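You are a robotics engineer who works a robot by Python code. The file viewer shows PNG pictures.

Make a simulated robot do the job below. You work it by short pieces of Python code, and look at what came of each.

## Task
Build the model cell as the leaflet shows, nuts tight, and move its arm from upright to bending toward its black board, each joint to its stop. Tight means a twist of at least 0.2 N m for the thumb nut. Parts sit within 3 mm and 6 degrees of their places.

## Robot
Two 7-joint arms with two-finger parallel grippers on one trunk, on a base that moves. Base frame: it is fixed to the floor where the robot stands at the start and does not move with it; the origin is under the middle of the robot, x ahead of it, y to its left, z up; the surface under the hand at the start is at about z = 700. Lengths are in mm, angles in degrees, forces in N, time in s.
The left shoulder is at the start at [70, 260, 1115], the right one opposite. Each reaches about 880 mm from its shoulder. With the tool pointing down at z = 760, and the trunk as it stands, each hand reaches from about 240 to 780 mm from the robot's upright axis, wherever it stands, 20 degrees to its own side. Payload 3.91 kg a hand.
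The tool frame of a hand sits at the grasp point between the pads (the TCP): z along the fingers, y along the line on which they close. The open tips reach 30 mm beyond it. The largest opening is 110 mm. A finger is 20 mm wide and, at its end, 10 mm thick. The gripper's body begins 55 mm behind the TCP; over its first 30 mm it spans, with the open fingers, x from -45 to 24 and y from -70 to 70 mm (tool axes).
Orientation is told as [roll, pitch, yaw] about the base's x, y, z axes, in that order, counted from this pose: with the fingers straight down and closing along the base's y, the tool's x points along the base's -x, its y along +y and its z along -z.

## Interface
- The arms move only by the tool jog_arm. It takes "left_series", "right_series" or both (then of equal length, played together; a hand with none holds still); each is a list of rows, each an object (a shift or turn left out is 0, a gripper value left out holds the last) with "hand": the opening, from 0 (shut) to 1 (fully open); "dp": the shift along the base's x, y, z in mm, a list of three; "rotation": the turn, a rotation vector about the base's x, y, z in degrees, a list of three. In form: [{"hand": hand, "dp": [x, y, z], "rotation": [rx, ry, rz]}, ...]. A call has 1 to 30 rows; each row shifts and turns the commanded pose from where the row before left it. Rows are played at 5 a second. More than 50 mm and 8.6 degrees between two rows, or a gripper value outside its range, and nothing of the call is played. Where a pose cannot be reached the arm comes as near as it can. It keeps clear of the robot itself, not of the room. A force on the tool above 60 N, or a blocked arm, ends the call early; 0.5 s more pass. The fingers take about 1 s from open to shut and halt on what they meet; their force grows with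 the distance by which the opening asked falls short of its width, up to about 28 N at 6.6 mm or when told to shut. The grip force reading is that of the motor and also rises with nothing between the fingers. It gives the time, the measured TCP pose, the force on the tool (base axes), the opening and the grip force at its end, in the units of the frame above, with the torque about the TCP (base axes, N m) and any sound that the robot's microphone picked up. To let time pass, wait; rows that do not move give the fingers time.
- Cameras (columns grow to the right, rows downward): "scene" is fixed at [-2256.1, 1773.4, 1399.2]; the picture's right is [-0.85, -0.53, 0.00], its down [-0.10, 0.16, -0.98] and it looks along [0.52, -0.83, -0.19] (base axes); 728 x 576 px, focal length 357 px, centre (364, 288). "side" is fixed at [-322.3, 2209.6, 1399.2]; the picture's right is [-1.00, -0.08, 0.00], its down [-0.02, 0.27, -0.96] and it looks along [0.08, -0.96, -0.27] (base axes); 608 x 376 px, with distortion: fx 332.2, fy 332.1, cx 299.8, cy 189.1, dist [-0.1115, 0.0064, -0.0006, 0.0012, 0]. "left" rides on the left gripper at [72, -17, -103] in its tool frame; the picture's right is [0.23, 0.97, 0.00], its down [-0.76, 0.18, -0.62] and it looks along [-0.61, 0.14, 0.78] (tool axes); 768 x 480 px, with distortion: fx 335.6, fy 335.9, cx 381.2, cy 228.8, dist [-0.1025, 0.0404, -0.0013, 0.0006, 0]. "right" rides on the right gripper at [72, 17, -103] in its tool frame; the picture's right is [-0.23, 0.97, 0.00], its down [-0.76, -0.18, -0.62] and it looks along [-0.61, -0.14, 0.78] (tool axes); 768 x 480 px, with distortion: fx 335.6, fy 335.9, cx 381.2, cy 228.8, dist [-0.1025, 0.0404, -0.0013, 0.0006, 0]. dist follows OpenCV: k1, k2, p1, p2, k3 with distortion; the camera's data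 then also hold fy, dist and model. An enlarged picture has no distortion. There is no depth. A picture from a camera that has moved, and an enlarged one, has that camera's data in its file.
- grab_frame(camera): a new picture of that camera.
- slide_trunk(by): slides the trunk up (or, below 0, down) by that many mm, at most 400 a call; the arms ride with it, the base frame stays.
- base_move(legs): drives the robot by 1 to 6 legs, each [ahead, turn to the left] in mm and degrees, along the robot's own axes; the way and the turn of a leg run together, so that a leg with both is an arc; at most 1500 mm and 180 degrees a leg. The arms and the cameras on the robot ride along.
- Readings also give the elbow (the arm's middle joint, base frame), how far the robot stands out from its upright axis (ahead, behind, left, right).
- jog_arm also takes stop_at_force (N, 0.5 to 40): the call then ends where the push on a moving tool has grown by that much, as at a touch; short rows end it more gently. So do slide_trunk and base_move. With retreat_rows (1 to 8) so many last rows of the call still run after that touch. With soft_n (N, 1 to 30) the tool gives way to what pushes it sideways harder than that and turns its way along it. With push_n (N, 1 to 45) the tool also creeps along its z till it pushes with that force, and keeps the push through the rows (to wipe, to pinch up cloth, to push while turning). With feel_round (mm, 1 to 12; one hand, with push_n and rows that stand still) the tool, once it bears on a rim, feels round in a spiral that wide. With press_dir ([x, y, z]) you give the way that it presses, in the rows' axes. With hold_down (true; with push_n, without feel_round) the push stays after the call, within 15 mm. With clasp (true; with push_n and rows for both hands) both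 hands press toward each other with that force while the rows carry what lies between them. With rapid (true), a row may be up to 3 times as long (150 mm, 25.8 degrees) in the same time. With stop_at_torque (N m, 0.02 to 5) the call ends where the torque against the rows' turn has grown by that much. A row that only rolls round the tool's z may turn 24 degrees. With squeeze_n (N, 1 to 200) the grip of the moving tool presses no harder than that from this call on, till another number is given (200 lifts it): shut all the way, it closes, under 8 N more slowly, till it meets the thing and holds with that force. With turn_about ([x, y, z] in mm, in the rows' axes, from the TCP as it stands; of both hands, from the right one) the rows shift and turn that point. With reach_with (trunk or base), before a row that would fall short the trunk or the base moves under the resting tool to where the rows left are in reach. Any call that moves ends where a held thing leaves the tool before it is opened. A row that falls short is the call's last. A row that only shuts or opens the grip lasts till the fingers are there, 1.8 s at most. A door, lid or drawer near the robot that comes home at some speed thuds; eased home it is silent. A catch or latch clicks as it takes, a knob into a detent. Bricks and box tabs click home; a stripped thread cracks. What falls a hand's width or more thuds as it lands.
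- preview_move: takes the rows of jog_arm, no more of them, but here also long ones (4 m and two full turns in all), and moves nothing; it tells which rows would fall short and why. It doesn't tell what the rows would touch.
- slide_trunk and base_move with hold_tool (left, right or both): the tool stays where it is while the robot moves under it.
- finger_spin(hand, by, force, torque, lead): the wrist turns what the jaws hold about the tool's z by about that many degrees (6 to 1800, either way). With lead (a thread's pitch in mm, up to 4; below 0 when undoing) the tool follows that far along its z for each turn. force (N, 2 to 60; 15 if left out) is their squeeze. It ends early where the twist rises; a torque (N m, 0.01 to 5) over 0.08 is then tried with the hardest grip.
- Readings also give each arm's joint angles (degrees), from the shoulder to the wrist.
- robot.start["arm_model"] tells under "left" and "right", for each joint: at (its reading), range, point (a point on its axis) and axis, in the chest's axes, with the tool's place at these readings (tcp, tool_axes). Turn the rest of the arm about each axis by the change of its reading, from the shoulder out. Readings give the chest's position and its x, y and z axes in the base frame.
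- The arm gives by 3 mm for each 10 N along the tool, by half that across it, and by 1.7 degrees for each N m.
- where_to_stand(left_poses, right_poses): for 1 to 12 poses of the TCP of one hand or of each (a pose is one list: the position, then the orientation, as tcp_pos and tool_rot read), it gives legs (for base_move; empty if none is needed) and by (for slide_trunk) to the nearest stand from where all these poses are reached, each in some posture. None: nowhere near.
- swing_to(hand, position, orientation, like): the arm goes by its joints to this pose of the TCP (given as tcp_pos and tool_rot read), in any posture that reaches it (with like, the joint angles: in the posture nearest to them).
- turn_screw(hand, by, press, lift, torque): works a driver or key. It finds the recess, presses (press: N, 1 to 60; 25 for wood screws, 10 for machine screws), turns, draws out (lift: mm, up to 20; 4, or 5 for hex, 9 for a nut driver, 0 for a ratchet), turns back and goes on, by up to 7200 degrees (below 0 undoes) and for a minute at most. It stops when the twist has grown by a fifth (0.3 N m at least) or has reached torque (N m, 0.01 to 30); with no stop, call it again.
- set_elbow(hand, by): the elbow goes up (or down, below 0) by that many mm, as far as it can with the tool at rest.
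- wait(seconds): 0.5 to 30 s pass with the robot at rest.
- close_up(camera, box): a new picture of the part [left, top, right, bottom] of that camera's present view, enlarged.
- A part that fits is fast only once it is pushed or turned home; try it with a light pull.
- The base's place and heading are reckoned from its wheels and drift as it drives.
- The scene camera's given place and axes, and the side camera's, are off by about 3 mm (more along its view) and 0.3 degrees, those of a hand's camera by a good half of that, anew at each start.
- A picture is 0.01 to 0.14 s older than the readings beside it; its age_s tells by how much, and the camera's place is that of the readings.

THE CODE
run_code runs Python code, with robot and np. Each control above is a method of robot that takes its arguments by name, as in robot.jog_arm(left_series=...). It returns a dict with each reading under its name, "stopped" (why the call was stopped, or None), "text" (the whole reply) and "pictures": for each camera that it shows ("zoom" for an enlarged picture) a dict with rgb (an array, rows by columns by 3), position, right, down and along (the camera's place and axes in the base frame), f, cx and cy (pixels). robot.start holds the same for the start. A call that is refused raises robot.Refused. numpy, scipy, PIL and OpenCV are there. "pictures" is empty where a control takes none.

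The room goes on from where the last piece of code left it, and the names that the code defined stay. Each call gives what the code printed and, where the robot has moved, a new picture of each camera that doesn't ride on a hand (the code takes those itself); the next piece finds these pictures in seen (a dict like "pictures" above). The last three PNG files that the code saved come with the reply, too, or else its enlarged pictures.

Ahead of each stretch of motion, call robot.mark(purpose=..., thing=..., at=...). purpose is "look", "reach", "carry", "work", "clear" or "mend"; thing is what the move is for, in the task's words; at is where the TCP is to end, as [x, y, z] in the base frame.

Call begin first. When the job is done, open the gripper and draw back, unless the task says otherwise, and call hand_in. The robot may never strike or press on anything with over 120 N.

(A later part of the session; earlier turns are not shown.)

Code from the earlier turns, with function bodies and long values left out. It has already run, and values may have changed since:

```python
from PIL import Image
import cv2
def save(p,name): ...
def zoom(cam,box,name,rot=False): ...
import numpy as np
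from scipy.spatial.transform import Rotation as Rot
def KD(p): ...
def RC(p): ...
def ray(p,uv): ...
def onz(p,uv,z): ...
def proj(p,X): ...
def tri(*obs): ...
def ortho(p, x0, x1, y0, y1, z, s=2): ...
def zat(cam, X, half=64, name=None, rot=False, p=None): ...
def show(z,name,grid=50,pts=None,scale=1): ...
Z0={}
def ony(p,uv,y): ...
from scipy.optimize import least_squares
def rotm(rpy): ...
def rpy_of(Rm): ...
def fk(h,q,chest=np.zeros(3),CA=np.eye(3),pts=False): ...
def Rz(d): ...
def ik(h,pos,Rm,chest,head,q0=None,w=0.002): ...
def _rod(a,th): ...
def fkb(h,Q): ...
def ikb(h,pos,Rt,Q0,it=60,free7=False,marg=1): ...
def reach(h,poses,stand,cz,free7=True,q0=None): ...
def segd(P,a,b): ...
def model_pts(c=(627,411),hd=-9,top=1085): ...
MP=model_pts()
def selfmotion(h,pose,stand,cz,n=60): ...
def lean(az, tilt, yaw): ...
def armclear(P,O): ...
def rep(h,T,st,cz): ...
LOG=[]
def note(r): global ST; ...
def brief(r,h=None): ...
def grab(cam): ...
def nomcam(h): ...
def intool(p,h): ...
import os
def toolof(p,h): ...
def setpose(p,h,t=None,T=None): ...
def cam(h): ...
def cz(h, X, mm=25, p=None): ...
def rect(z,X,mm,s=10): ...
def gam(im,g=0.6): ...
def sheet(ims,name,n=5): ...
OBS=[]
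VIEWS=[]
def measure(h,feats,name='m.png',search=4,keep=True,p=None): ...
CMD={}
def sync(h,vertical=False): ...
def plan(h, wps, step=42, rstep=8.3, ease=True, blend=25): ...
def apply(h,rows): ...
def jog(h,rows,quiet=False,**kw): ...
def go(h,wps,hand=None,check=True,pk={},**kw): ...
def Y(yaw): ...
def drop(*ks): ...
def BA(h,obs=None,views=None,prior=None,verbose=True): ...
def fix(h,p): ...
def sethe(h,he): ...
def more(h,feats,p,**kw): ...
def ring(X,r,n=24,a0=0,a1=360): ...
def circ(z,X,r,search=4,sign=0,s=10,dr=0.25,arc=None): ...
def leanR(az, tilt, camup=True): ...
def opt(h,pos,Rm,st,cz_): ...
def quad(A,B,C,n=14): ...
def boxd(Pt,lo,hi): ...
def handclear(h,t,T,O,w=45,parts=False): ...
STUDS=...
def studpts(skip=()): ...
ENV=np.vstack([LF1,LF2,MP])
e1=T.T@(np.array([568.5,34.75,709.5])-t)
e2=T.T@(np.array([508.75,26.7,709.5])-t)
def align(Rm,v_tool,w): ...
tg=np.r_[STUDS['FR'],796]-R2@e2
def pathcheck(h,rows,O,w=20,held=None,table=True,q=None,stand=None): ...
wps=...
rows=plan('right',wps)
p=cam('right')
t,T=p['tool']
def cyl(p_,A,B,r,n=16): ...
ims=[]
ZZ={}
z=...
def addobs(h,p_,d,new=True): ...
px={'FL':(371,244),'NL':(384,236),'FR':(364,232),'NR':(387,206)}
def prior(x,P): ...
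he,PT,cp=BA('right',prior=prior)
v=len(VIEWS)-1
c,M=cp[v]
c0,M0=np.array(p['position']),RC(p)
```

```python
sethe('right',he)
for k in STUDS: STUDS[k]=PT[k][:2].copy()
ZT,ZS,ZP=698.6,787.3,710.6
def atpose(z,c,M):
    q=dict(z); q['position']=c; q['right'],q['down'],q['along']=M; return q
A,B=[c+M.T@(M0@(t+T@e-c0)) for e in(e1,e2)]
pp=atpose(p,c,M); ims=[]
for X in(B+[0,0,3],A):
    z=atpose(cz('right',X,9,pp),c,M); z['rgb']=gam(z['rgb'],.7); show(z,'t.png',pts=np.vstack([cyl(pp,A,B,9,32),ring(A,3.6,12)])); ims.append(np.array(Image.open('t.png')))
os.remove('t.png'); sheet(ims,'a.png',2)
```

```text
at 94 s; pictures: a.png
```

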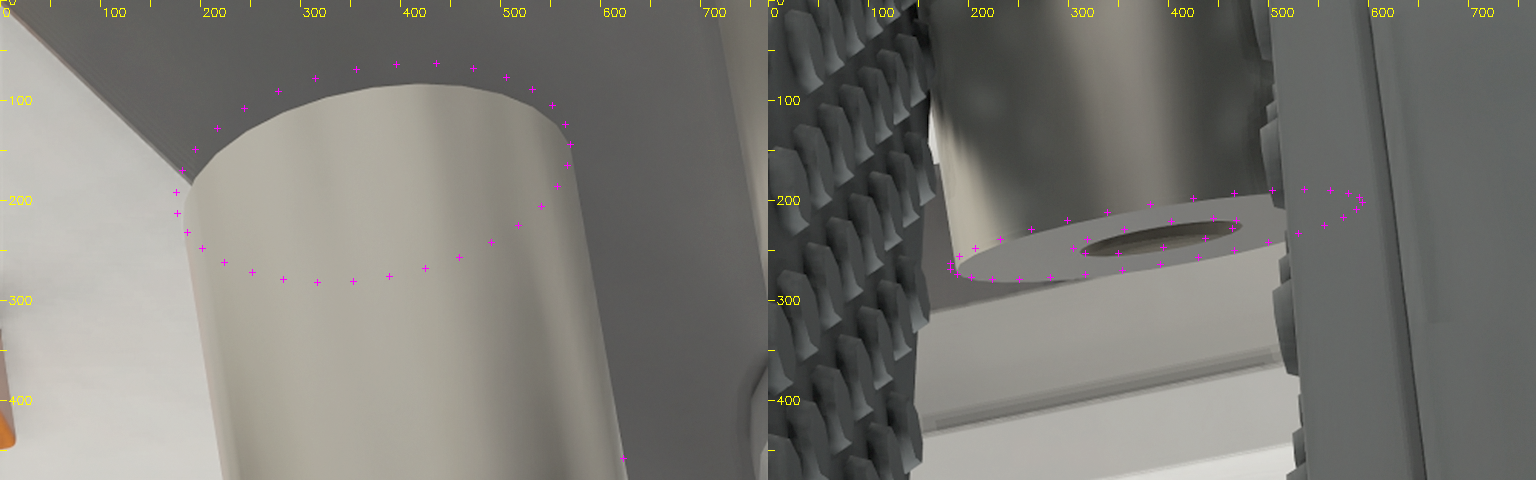

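```python
def spacer_down(h,d,drop_,fr=1.5):
    z0=ST[h+'_tcp_pos'][2]; n=int((drop_-6)//10)
    rows=[{'dp':[d[0],d[1],-2]},{'dp':[0,0,-4]}]+[{'dp':[0,0,-10]}]*n+[{'dp':[0,0,-(drop_-6-10*n+3)/2]}]*2
    Rk=CMD[h][1].copy(); r=jog(h,rows,stop_at_force=4)
    went=z0-r[h+'_tcp_pos'][2]; print('went',went,'of',drop_)
    if went<drop_-5:
        r=jog(h,[{}]*3,push_n=8,feel_round=fr,squeeze_n=28,press_dir=[0,0,-1]); print('went',z0-r[h+'_tcp_pos'][2],'of',drop_)
    sync(h); return r
r=spacer_down('right',[0.1,-2.2],797.6-ZP)
p=cam('right'); show(p,'a.png')
```

```text
right pos [587.4, 161.4, 847.6] rot [-0.1, -44.8, 67.9] F [0.2, -0.1, -1.1] T [-0.01, 0.03, 0.0] w 16.0 g 19.9 q [70.7, 48.1, -110.5, 127.8, -19.2, -22.9, 67.9] elb [482.2, -234.8, 1112.8]
t 95.7 base [215.4, 316.8, -6.3] chest [218.8, 322.0, 1215.4] stopped stopped in row 4 (right hand): the force on the tool changed by as much as was asked; the commanded pose now lies on the row's line, as far along as the tool got
["right joints allow a turn about the tool's z of: [100.0, -240.0]", "stopped in row 4 (right hand): the force on the tool changed by as much as was asked; the commanded pose now lies on the row's line, as far along as the tool got"]
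  off cmd [ 0.73  1.84 80.26]
went 11.0 of 87.0
right pos [588.6, 160.7, 771.3] rot [0.9, -45.9, 67.8] F [-0.6, 0.5, -0.3] T [0.01, -0.03, 0.04] w 16.0 g 20.1 q [59.6, 46.1, -110.1, 116.4, -11.3, -17.3, 55.9] elb [466.0, -226.1, 1061.5]
t 104.6 base [215.4, 316.8, -6.3] chest [219.0, 321.8, 1215.2] stopped stopped in row 3 (right hand): it sank and bears again, or is held from two sides; the commanded pose is now the measured one
["right joints allow a turn about the tool's z of: [120.0, -230.0]", 'the right tool went since the first touch: [-0.2, -0.7, -64.2]', 'stopped in row 3 (right hand): it sank and bears again, or is held from two sides; the commanded pose is now the measured one']
  off cmd [  1.2  -0.7 -76.3]
went 87.30000000000007 of 87.0
at 105 s; pictures: scene, side, a.png
```

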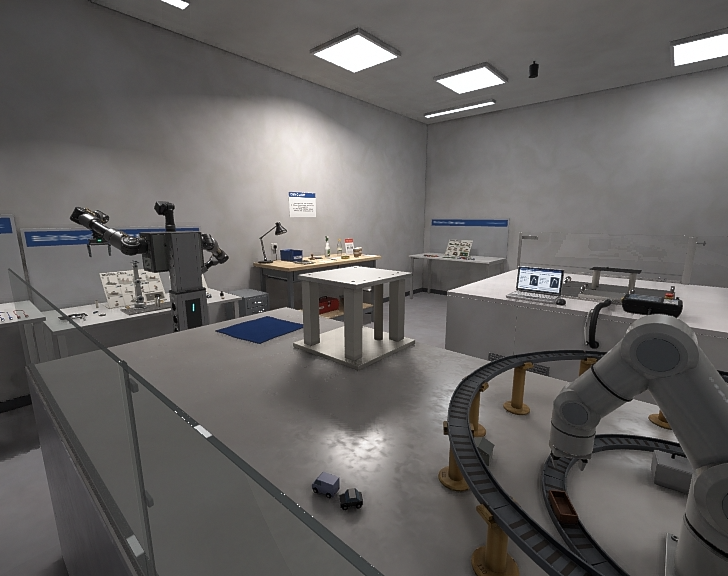

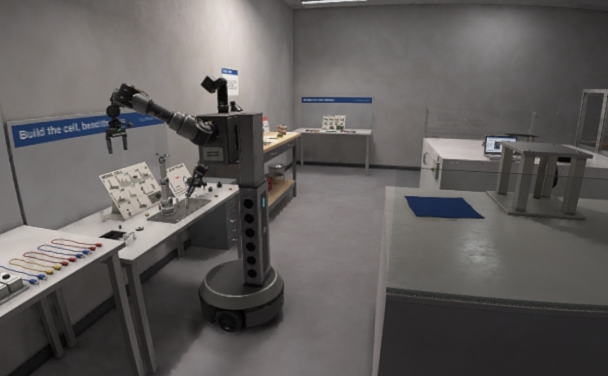

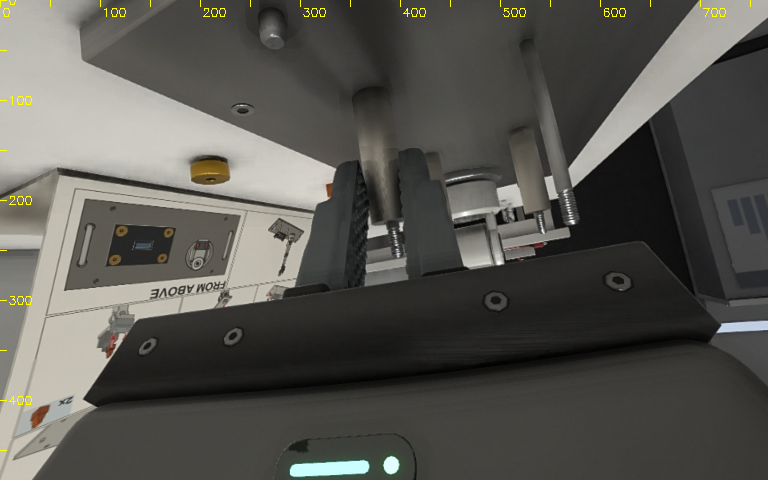

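```python
p=cam('right'); fix('right',p); t,T=p['tool']
robot.mark(purpose='clear',thing='spacer',at=[520,10,930])
r=jog('right',[{'hand':44/110}],quiet=True)
r=go('right',[(t-T[:,2]*55+[0,0,10],None),((520,10,930),Y(100))])
for cz_ in(1100,1150):
  for az,tl in((115,40),(120,40),(120,45),(125,45)):
    Rm=leanR(az,tl,False); t=np.array([971,562,746])-Rm[:,2]*15
    print(cz_,az,tl,{k:round(v) for k,v in handclear('left',t,Rm,ENV,w=40,parts=True).items()},opt('left',t,Rm,(218,321,-6.6),cz_))
for x in(-20,10,40):
  st=(x,321+(218-x)*np.tan(np.radians(6.6)),-6.6)
  for cz_ in(1100,1200):
    print(np.round(st),cz_,rep('left',{'NRt':(*(np.array([525,193,758])-leanR(150,42,False)[:,2]*15),*rpy_of(leanR(150,42,False))),'NR':(525,193,805,0,0,0),'bd':(569,244,798,0,0,0),'bdhi':(569,244,850,0,0,0),'bluet':(809,638,735,*lean(185,20,0))},st,cz_))
```

```text
right pos [521.1, 11.5, 927.3] rot [0.0, -0.2, 100.2] F [0.1, -0.5, -0.1] T [-0.02, -0.03, -0.03] w 43.6 g 0.0 q [120.3, 29.8, -146.7, 143.8, -44.3, -12.3, 78.5] elb [541.9, -151.8, 1363.2]
t 108.0 base [215.4, 316.8, -6.3] chest [216.8, 321.1, 1215.7] stopped None
["right joints allow a turn about the tool's z of: [90.0, -250.0]"]
  off cmd [ 1.1  1.5 -2.7]
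1100 115 40 {'fing': 49, 'body': 24, 'cam': 130, 'wrist': 83} [ 71.  28. -52.  24. -71.   6.  17.] [  83.   37. -112.   52.  -29.   34.   65.] elb z 1003-1052 cl 158..184
1100 120 40 {'fing': 47, 'body': 18, 'cam': 123, 'wrist': 79} [ 65.  32. -45.  38. -69.  -2.  27.] [  84.   39. -112.   57.  -27.   27.   71.] elb z 977-1054 cl 177..191
1100 120 45 {'fing': 49, 'body': 24, 'cam': 125, 'wrist': 86} [ 62.  33. -41.  39. -68.   0.  25.] [  81.   41. -109.   58.  -23.   28.   70.] elb z 964-1042 cl 184..198
1100 125 45 {'fing': 46, 'body': 19, 'cam': 117, 'wrist': 82} [ 57.  34. -37.  49. -65.  -5.  33.] [  81.   42. -109.   63.  -21.   22.   75.] elb z 946-1044 cl 194..203
1150 115 40 {'fing': 49, 'body': 24, 'cam': 130, 'wrist': 83} [ 71.  27. -82.  26. -54.  29.  32.] [  77.   33. -112.   44.  -26.   36.   63.] elb z 1041-1065 cl 138..174
1150 120 40 {'fing': 47, 'body': 18, 'cam': 123, 'wrist': 79} [ 65.  27. -49.  25. -65.   3.  19.] [  77.   35. -111.   50.  -24.   29.   68.] elb z 1019-1068 cl 159..182
1150 120 45 {'fing': 49, 'body': 24, 'cam': 125, 'wrist': 86} [ 62.  29. -48.  27. -62.   8.  19.] [  75.   37. -109.   50.  -19.   31.   68.] elb z 1009-1057 cl 167..189
1150 125 45 {'fing': 46, 'body': 19, 'cam': 117, 'wrist': 82} [ 59.  35. -56.  44. -53.   8.  36.] [  75.   39. -108.   55.  -18.   24.   73.] elb z 997-1059 cl 188..196
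[-20. 349.  -7.] 1100  NRt:88..143 NR:119..121 bd:75..84 bdhi:83..91 bluet:none
[-20. 349.  -7.] 1200  NRt:107..137 NR:none bd:96..98 bdhi:90..103 bluet:none
[ 10. 345.  -7.] 1100  NRt:61..116 NR:75..112 bd:43..66 bdhi:57..72 bluet:133..143
[ 10. 345.  -7.] 1200  NRt:71..116 NR:96..107 bd:52..82 bdhi:60..95 bluet:none
[ 40. 342.  -7.] 1100  NRt:32..86 NR:41..105 bd:18..54 bdhi:37..67 bluet:156..179
[ 40. 342.  -7.] 1200  NRt:47..87 NR:57..98 bd:24..73 bdhi:39..91 bluet:125..147
at 108 s; pictures: scene, side
```

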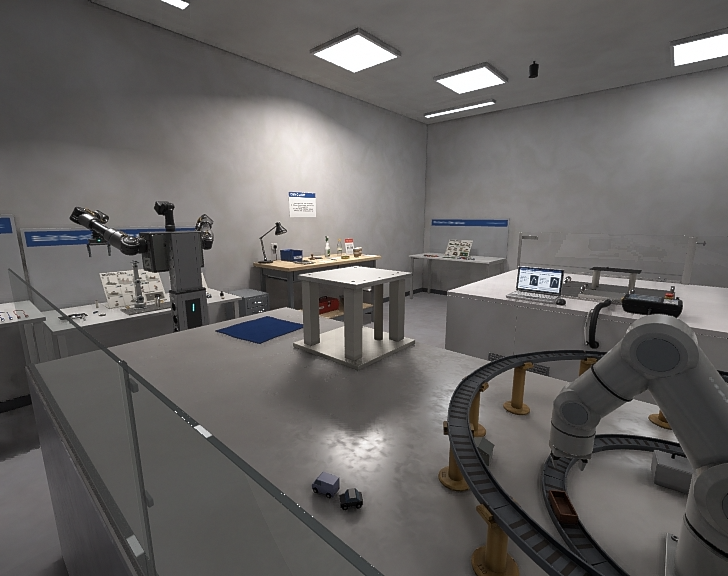

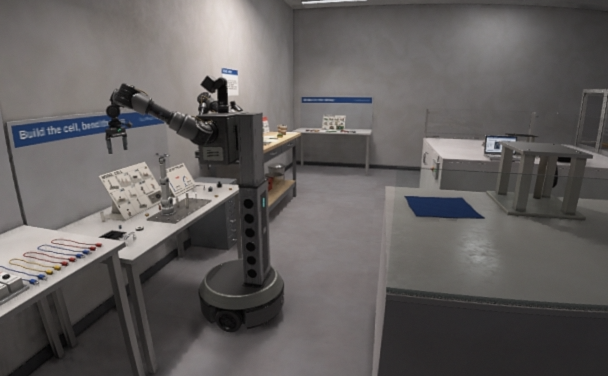

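```python
sethe('left',np.array([0,0,2.,0,0,0]))
p=cam('left')
FLf={'spD':(tuple(onz(p,(372.5,156),758.6)),3.6,0,.08),'bh1':(tuple(onz(p,(498,45),711)),3.6,0,.2),'bh2':(tuple(onz(p,(564,74),711)),3.6,0,.2),'bh3':(tuple(onz(p,(591,17),711)),3.6,0,.2)}
m=measure('left',FLf,p=p,search=6,name='m0.png'); FLf={k:(tuple(m[k]),)+FLf[k][1:] for k in m}
robot.mark(purpose='reach',thing='spacer',at=[966,571,753])
r=robot.slide_trunk(by=-100); note(r); sync('left',True); sync('right',True)
p=cam('left'); show(p,'a.png',pts=[f[0] for f in FLf.values()])
m=measure('left',FLf,p=p,search=5,name='m1.png')
RD=leanR(118,45,False); gD=np.array([m['spD'][0],m['spD'][1],742])-RD[:,2]*15
wps=[((850,650,900),leanR(140,25,False)),(gD-RD[:,2]*55+[0,0,8],RD)]
rows=plan('left',wps); pathcheck('left',rows,ENV,w=60); print(robot.preview_move(left_series=rows+[{'dp':list(RD[:,2]*55-[0,0,8])}])['text'])
```

```text
spD [972.23 559.24 758.6 ] r 3.56
bh1 [802.32 724.46 711.  ] r 3.41
bh2 [820.96 840.57 711.  ] r 3.93
bh3 [737.52 844.74 711.  ] r 2.77
spD [972.44 560.18 758.6 ] r 3.57
bh1 [802.96 726.11 711.  ] r 3.95
bh2 [821.59 841.65 711.  ] r 3.92
bh3 [737.6  841.93 711.  ] r 2.84
clearance along path [120, 134, 145, 134, 126, 114, 84, 57, 44, 46]
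every row is in reach
at 110 s; pictures: scene, side, m0.png, a.png, m1.png
```

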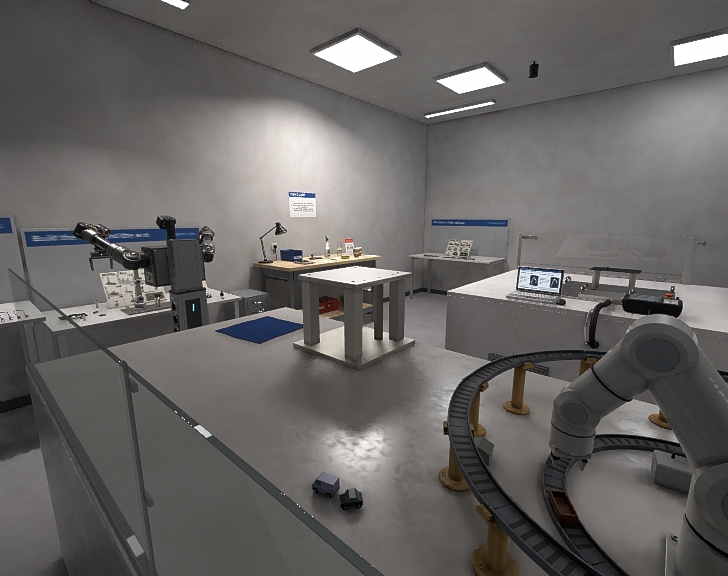

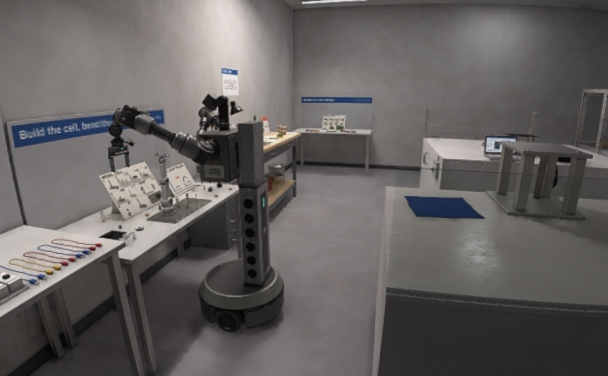

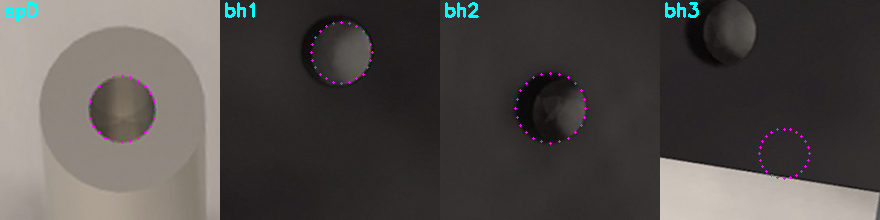

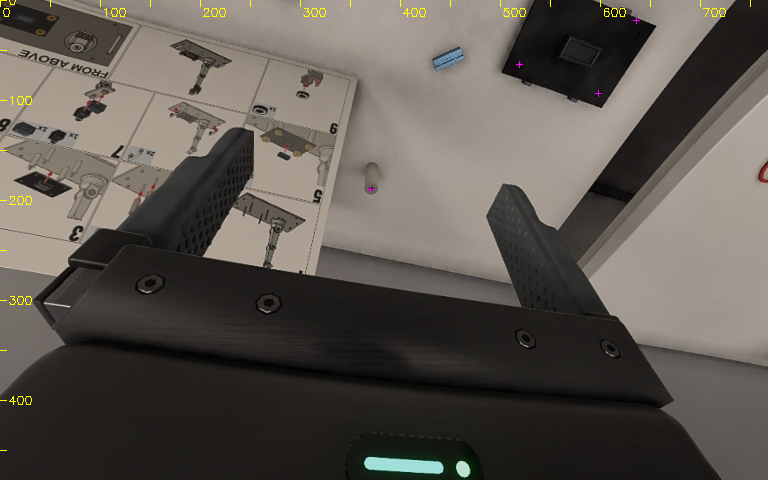

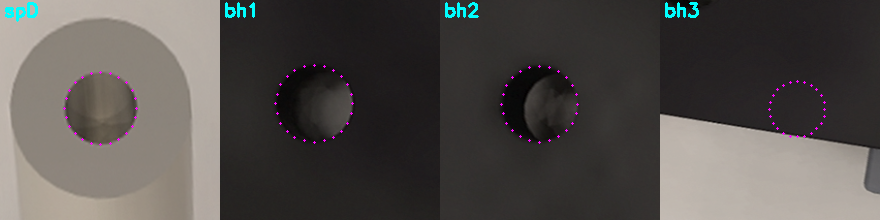

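```python
v=len(VIEWS)-1
OBS[:]=[o for o in OBS if not(o[1]=='bh3' or (o[0]==v-1 and o[1]=='bh1'))]
Z0['L_board']=cz('left',(778,790,711),85,p); Z0['L_blue']=cz('left',(807,637,705),25,p)
rows[0]['hand']=40/110
r=jog('left',rows)
p=cam('left'); t,T=p['tool']; X=m['spD']
z=cz('left',X-[0,0,28],45,p); z['rgb']=gam(z['rgb'],.8); show(z,'a.png',pts=cyl(p,X,X-[0,0,60],9),scale=1.5)
m2=measure('left',{'spD':(X,3.6,0,.08),'o':(X,9,0,.04)},p=p,search=6); drop('o')
zoom('side',[85,170,150,225],'b.png');
```

```text
left pos [948.3, 606.6, 797.9] rot [0.3, -45.0, -62.2] F [-0.1, -0.4, -0.3] T [-0.01, 0.04, 0.0] w 40.1 g 0.1 q [89.2, 45.6, -121.8, 64.2, -15.4, 32.3, 75.0] elb [627.7, 786.4, 1089.7]
t 112.3 base [215.4, 316.8, -6.3] chest [217.2, 320.8, 1112.2] stopped None
["left joints allow a turn about the tool's z of: [260.0, -160.0]"]
  off cmd [-0.9   2.71 -1.6 ]
spD [975.34 553.51 758.6 ] r 3.71
o [975.22 554.03 758.6 ] r 9.25
at 112 s; pictures: scene, side, a.png, m.png, b.png
```

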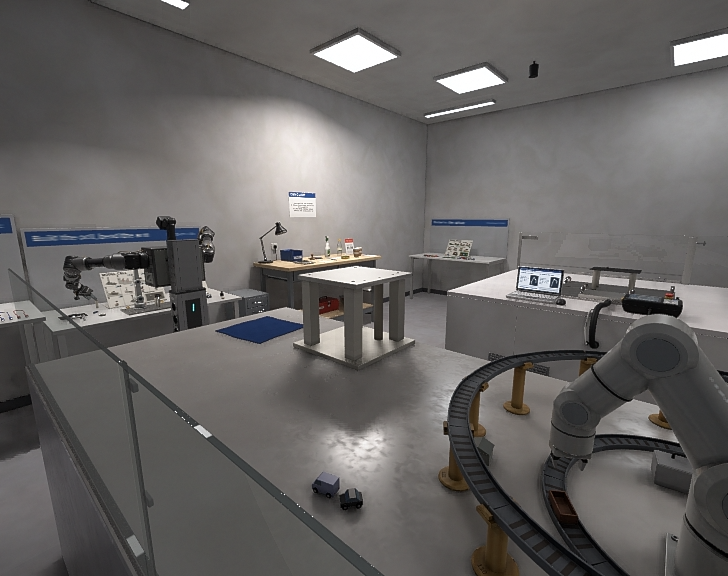

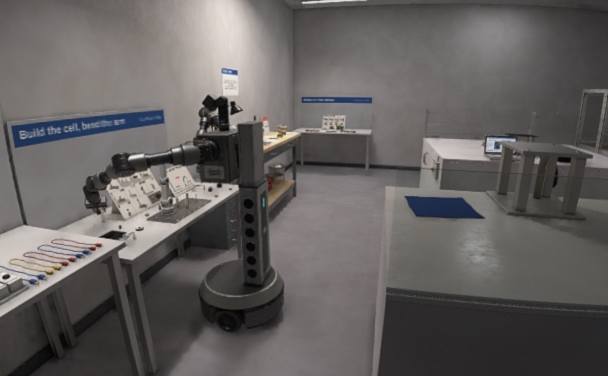

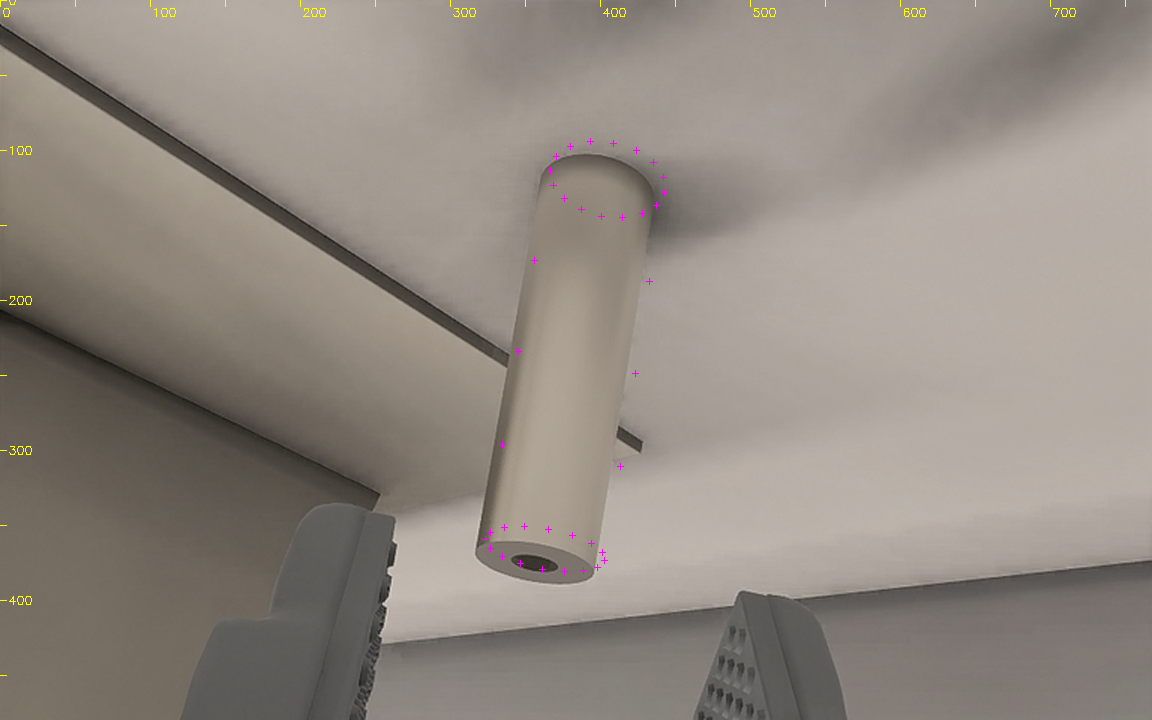

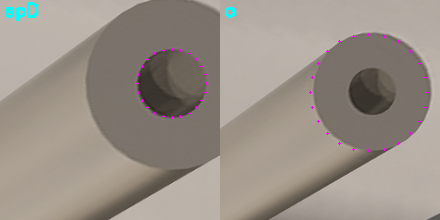

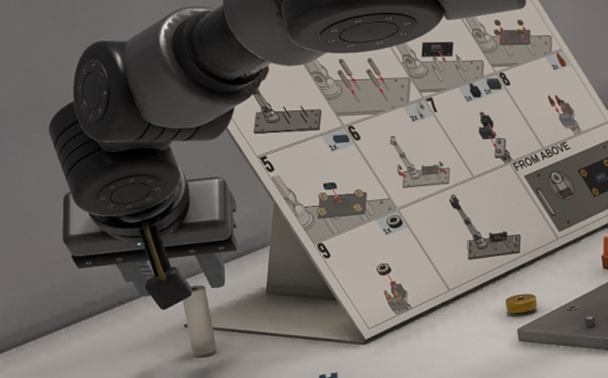

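```python
sethe('left',np.array([0.5,0.85,2.4,0,0,0])); z=setpose(z,'left'); p=setpose(p,'left')
def standing(z,top,botedge,X0,L=60,r=9):
    def f(X):
        d=z['position']-X; d[2]=0; d/=np.linalg.norm(d)
        return np.r_[proj(z,X)-top,(proj(z,X-[0,0,L]+r*d)-botedge)*[.2,1]]
    s=least_squares(f,X0); return s.x,s.fun
XD,e=standing(z,(356,375),(395,103),np.array(X)); print(XD,e)
fix('left',p); gD=XD-[0,0,16.5]-RD[:,2]*15
r=go('left',[(gD,None)],pk={'step':22},stop_at_force=5)
p=cam('left'); t,T=p['tool']
z=cz('left',XD-[0,0,28],40,p); z['rgb']=gam(z['rgb'],.8); show(z,'a.png',pts=cyl(p,XD,XD-[0,0,60],9),scale=1.5); print(t,gD)
```

```text
[971.98 560.08 760.29] [-0.26 -0.04  1.35  0.05]
left pos [968.9, 567.7, 753.2] rot [0.1, -45.0, -62.0] F [-0.9, -1.0, -0.5] T [-0.02, 0.0, -0.02] w 40.1 g 0.0 q [82.0, 37.8, -119.1, 54.4, -13.0, 32.8, 75.6] elb [651.7, 744.7, 1049.6]
t 115.2 base [215.4, 316.8, -6.3] chest [217.4, 320.7, 1112.2] stopped None
["left joints allow a turn about the tool's z of: [270.0, -180.0]"]
  off cmd [ 1.9  -1.75 -1.2 ]
[970.06 566.84 753.62] [967.   569.45 754.4 ]
at 115 s; pictures: scene, side, a.png
```

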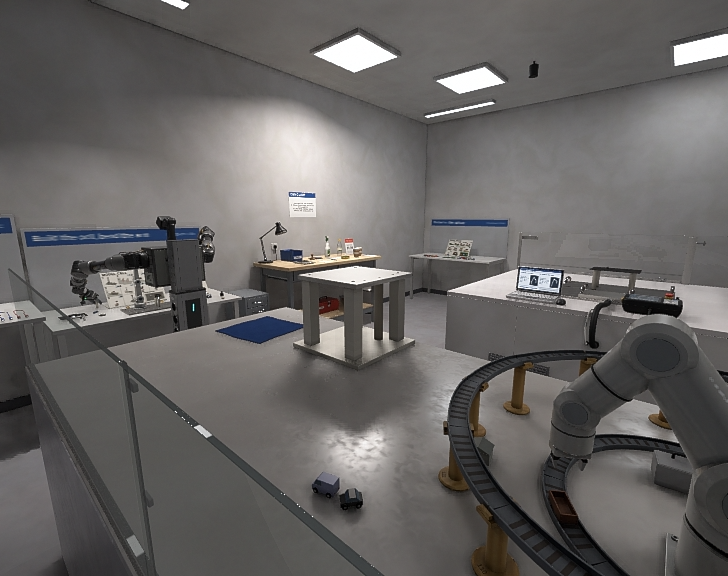

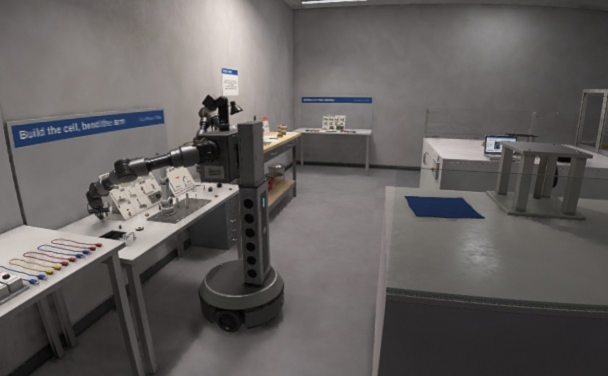

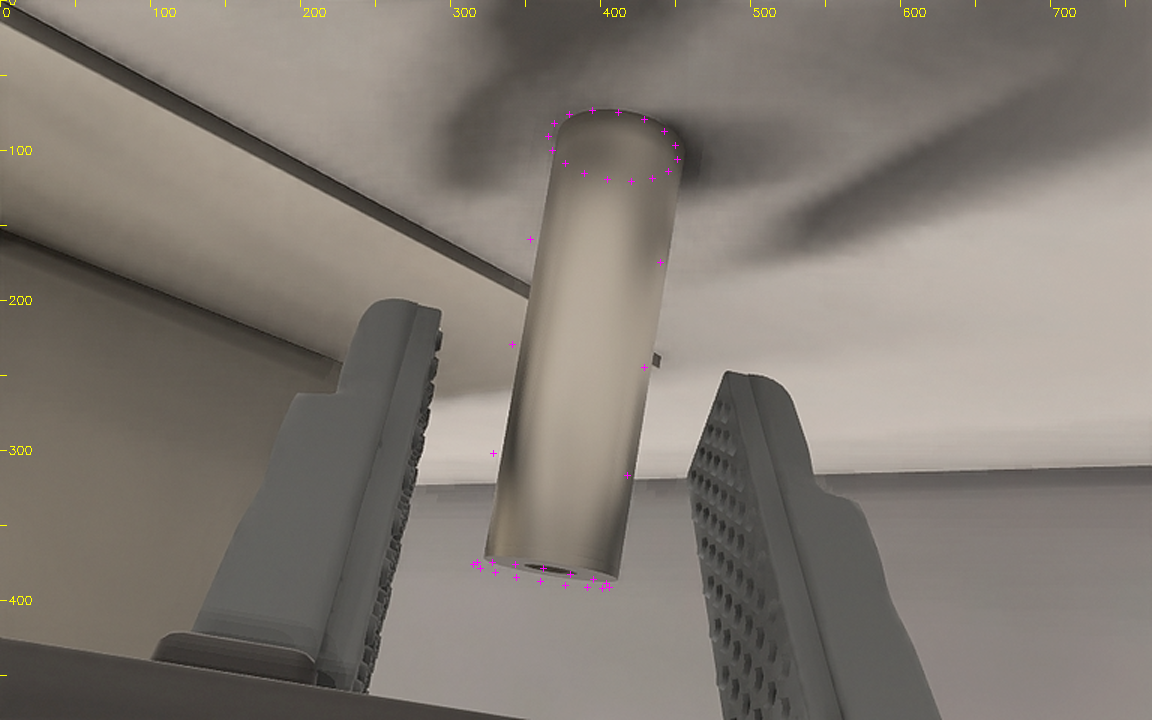

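```python
X2,e=standing(z,(367.5,378.5),(413,73),XD); print(X2,e,'in tool (grip height)',T.T@(X2-[0,0,16.5]-t))
addobs('left',p,{'spD':(z,(367.5,378.5))})
off=(T.T@(X2-[0,0,16.5]-t))[1]
if abs(off)>0.8: jog('left',[{'dp':list(T[:,1]*off)}],quiet=True)
r=jog('left',[{'hand':0}],squeeze_n=6)
p=cam('left'); t,T=p['tool']
z=cz('left',XD-[0,0,28],30,p); z['rgb']=gam(z['rgb'],.8); show(z,'a.png',pts=cyl(p,X2,X2-[0,0,60],9),scale=1.5)
```

```text
[973.73 559.49 758.96] [-0.17 -0.03  0.93  0.03] in tool (grip height) [ 2.11 -0.23 13.69]
left pos [969.0, 567.6, 753.4] rot [0.0, -45.0, -62.0] F [-0.6, 0.2, -0.1] T [-0.02, -0.02, 0.0] w 17.1 g 8.1 q [82.0, 37.7, -119.0, 54.2, -13.1, 32.9, 75.5] elb [652.1, 744.9, 1052.5]
t 117.3 base [215.4, 316.8, -6.3] chest [217.2, 320.8, 1112.2] stopped None
["left joints allow a turn about the tool's z of: [270.0, -180.0]"]
  off cmd [ 2.   -1.85 -1.  ]
at 117 s; pictures: scene, side, a.png
```

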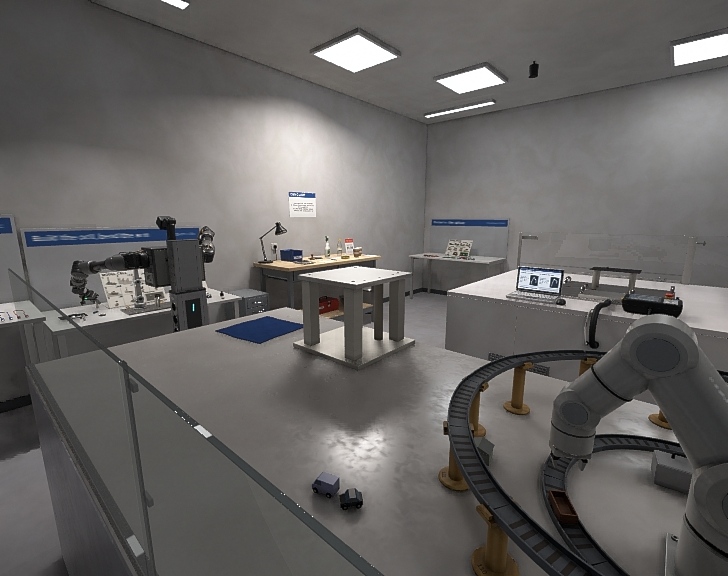

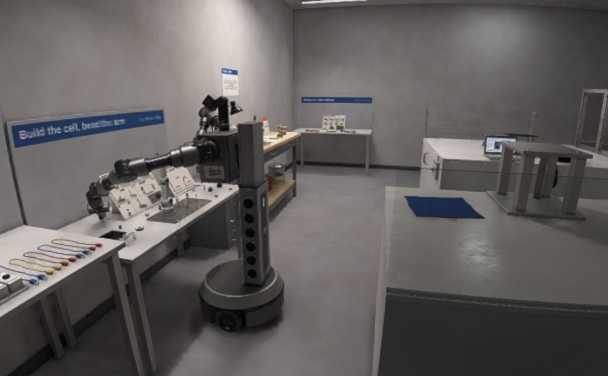

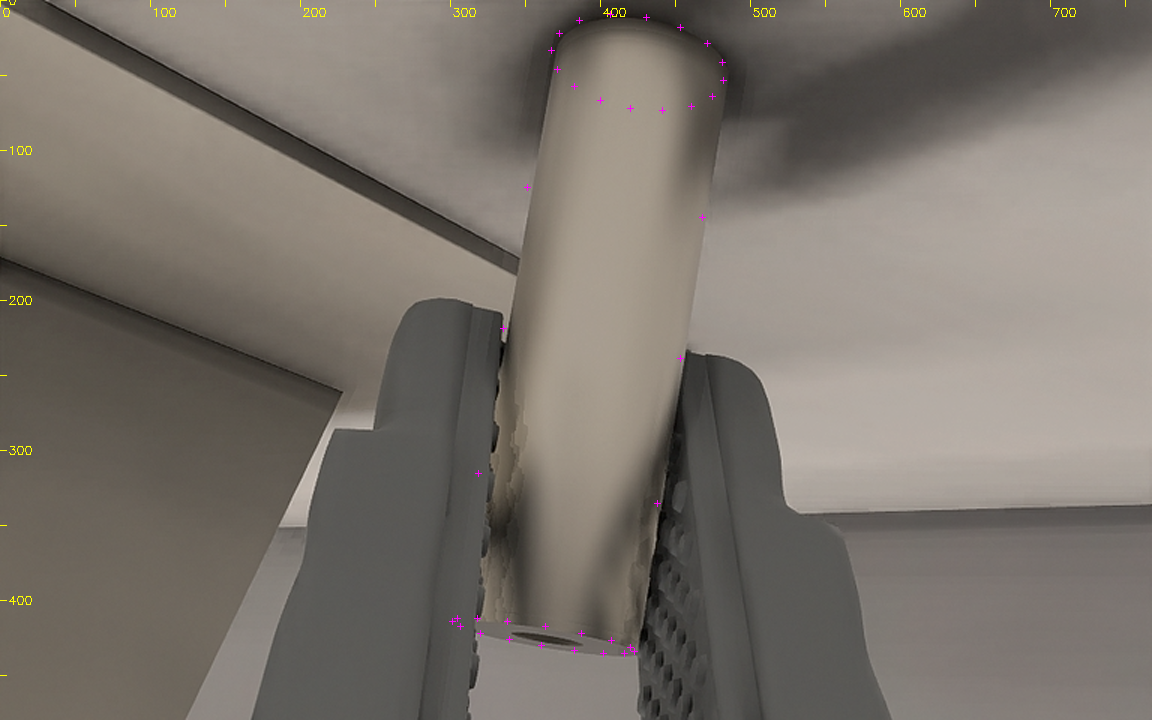

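```python
X3,e=standing(z,(364.5,425.5),(425,12),X2); print(X3,e)
e1=T.T@(X3-t); e2=T.T@(X3-[0,0,60]-t); print(e1,e2); fix('left',p)
robot.mark(purpose='carry',thing='spacer',at=[516,198,765])
Rc=align(leanR(135,45,False),e2-e1,[0,0,-1])
wps=[(t+[-8,14,45],None),((880,640,860),None),((780,640,880),Rc)]
rows=plan('left',wps); pathcheck('left',rows,ENV,held=(e1,e2,9))
r=go('left',wps,squeeze_n=20)
def drive(d,turn=0):
    b0=np.array(ST['robot x, y, heading']); y0=ST['left_tool_rot']; old={h:(np.array(ST[h+'_tcp_pos']),rotm(ST[h+'_tool_rot'])) for h in CMD}
    r=robot.base_move(legs=[[d,turn]]); brief(r)
    for h in CMD: sync(h)
    return r
r=drive(-208)
```

```text
[974.01 559.78 759.12] [-0.29 -0.05  1.52  0.05]
[-9.34  0.22  1.79] [33.2   0.14 44.11]
clearance along path [32, 49, 50, 70, 97, 115, 136, 148]
left pos [778.8, 639.8, 878.6] rot [0.6, -45.1, -45.5] F [0.1, 0.7, -0.2] T [0.02, -0.01, -0.01] w 16.9 g 19.0 q [103.8, 76.8, -119.4, 117.2, -29.1, -3.7, 86.9] elb [473.6, 917.1, 1132.9]
t 119.4 base [215.4, 316.8, -6.3] chest [218.1, 320.4, 1119.6] stopped None
["left joints allow a turn about the tool's z of: [260.0, -80.0]"]
  off cmd [-1.2 -0.2 -1.4]
left pos [569.3, 664.6, 877.7] rot [-0.2, -45.2, -45.1] F [0.1, 0.7, 0.1] T [0.0, 0.01, -0.01] w 16.9 g 18.6 q [103.7, 76.9, -119.4, 117.1, -29.0, -3.3, 87.0] elb [262.6, 942.4, 1130.8]
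right pos [314.4, 35.7, 828.0] rot [0.1, -0.2, 100.2] F [0.2, 0.6, -0.5] T [-0.01, -0.01, 0.03] w 43.6 g 0.1 q [119.3, 29.8, -146.8, 143.4, -44.3, -13.0, 78.1] elb [333.9, -129.6, 1261.1]
t 121.2 base [14.1, 349.5, -6.7] chest [10.9, 346.2, 1120.4] stopped None
at 121 s; pictures: scene, side
```

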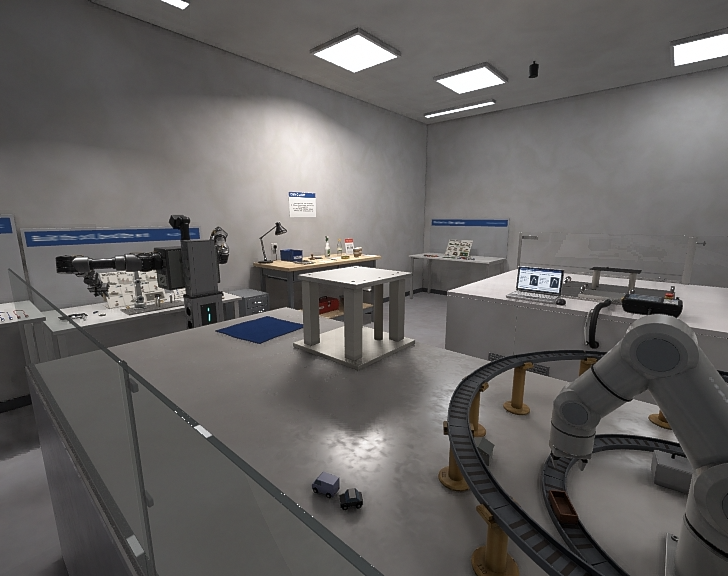

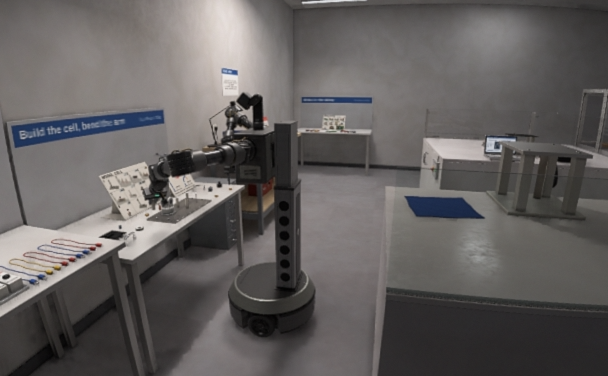

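```python
def stand_now():
    A=np.array(ST['chest axes']); c=ST['chest position']; return (c[0],c[1],np.degrees(np.arctan2(A[0][1],A[0][0]))),c[2]
def armcheck(h,rows,O=None,every=2):
    O=MP if O is None else O
    t,T=CMD[h][0].copy(),CMD[h][1].copy(); out=[]; st,cz_=stand_now()
    for i,r_ in enumerate(rows):
        t=t+r_.get('dp',np.zeros(3)); T=Rot.from_rotvec(np.radians(r_.get('rotation',[0,0,0]))).as_matrix()@T
        if i%every==0 or i==len(rows)-1:
            Q,P=selfmotion(h,list(t)+list(rpy_of(T)),st,cz_,n=10)
            out.append('none' if len(Q)==0 else '%d..%d'%(min(armclear(q,O) for q in P),max(armclear(q,O) for q in P)))
    print('arm clearance',out)
print(stand_now())
RN=align(leanR(150,45,False),e2-e1,[0,0,-1]); tg=np.r_[STUDS['NR'],ZS+10]-RN@e2
wps=[((495,480,885),align(leanR(143,45,False),e2-e1,[0,0,-1])),((495,300,878),RN),(tg+[-3,10,12],None),(tg,None)]
rows=plan('left',wps); pathcheck('left',rows,np.vstack([ENV,studpts()]),held=(e1,e2,9)); armcheck('left',rows)
print(tg,robot.preview_move(left_series=rows+[{'dp':[0,0,-88]}])['text'])
```

```text
((10.9, 346.2, np.float64(-6.678706896146263)), 1120.4)
clearance along path [181, 150, 123, 105, 93, 81, 75, 75, 51, 46, 55, 17, 0]
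arm clearance ['259..259', '205..205', '172..172', '148..151', '121..147', '74..161', '59..167']
[518.51 196.41 851.95] left hand would fall short: row 9, 10, 11, 12 (row 9: joint 3, 7 at its end (1 is at the shoulder); short by 40.0 mm and 2.0 degrees; another posture of the arm reaches the last pose; with reach_with the robot looks for a place from which the rows are in reach)
at 121 s; pictures: scene, side
```

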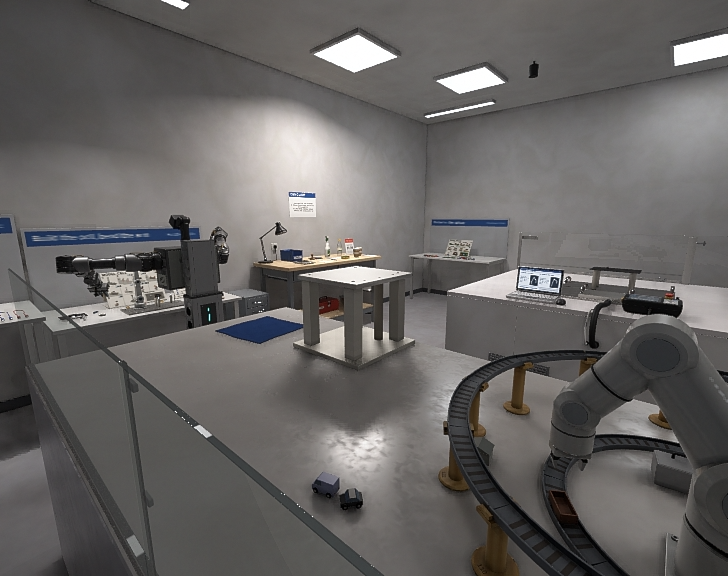

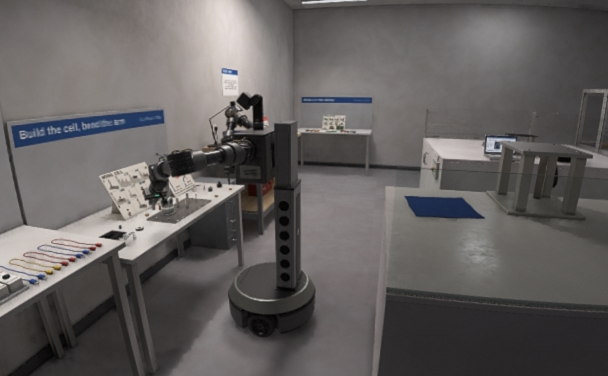

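```python
for az in(140,133,126):
    RN=align(leanR(az,45,False),e2-e1,[0,0,-1]); tg=np.r_[STUDS['NR'],ZS+10]-RN@e2
    wps=[((510,480,880),RN),((505,300,875),None),(tg+[-3,10,10],None),(tg,None)]
    rows=plan('left',wps); pathcheck('left',rows,np.vstack([ENV,studpts(['NR'])]),held=(e1,e2,9)); armcheck('left',rows+[{'dp':[0,0,-88]}],every=3)
    print(az,round(handclear('left',tg-[0,0,88],RN,np.vstack([ENV,studpts(['NR'])]))),robot.preview_move(left_series=rows+[{'dp':[0,0,-88]}])['text'])
```

```text
clearance along path [181, 148, 119, 97, 81, 66, 61, 61, 42, 39, 60, 71, 59]
arm clearance ['258..258', '180..180', '136..136', '106..125', '75..140', '69..114']
140 28 every row is in reach
clearance along path [181, 148, 120, 99, 79, 66, 61, 54, 42, 39, 60, 71, 59]
arm clearance ['259..259', '180..180', '130..130', '98..108', '79..105', '89..106']
133 20 every row is in reach
clearance along path [181, 149, 121, 99, 78, 66, 54, 49, 42, 40, 60, 71, 59]
arm clearance ['259..259', '180..180', '124..124', '88..96', '73..83', '72..96']
126 14 every row is in reach
at 121 s; pictures: scene, side
```

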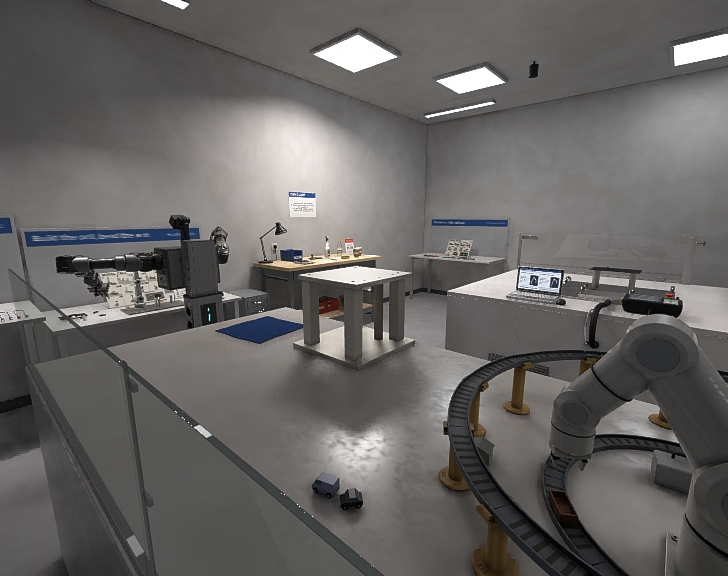

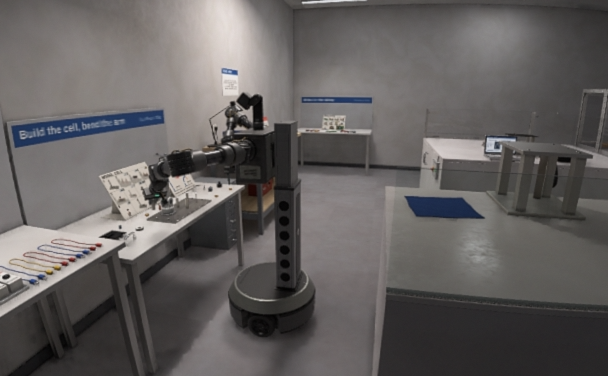

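```python
RN=align(leanR(140,45,False),e2-e1,[0,0,-1]); tg=np.r_[STUDS['NR'],ZS+10]-RN@e2
wps=[((510,480,880),RN),((505,300,875),None),(tg+[-3,10,10],None),(tg,None)]
r=go('left',wps)
p=cam('left'); t,T=p['tool']
PLT={k:np.r_[v,ZS] for k,v in STUDS.items()}; PLT.update({k:PT[k].copy() for k in('sFR','sNR','pFR','pNR')})
show(p,'a.png',pts=list(PLT.values()))
def tiles(h,p_,items,name,mm=5,g=.7,n=2,half=False):
    ims=[];Z={}
    for k,X in items.items():
        z=cz(h,X,mm,p_); z['rgb']=gam(z['rgb'],g); Z[k]=z; show(z,'t.png',pts=X); im=np.array(Image.open('t.png')); cv2.putText(im,k,(700,470),0,.7,(0,255,255),2); ims.append(im)
    os.remove('t.png'); sheet(ims,name,n); return Z
ZZ=tiles('left',p,{k:PLT[k] for k in('NR','FR','sFR','pFR')},'b.png',mm=8)
```

```text
left pos [519.9, 198.0, 853.1] rot [0.2, -45.2, -40.3] F [-0.4, 0.0, -0.3] T [0.0, 0.03, 0.0] w 16.9 g 18.6 q [98.1, -2.4, -113.6, 106.0, -49.3, -41.5, 157.6] elb [474.6, 508.8, 1159.7]
t 124.2 base [14.3, 349.4, -6.6] chest [9.9, 345.9, 1118.4] stopped None
["left joints allow a turn about the tool's z of: [150.0, -40.0]"]
  off cmd [0.64 0.45 1.15]
at 124 s; pictures: scene, side, a.png, b.png
```

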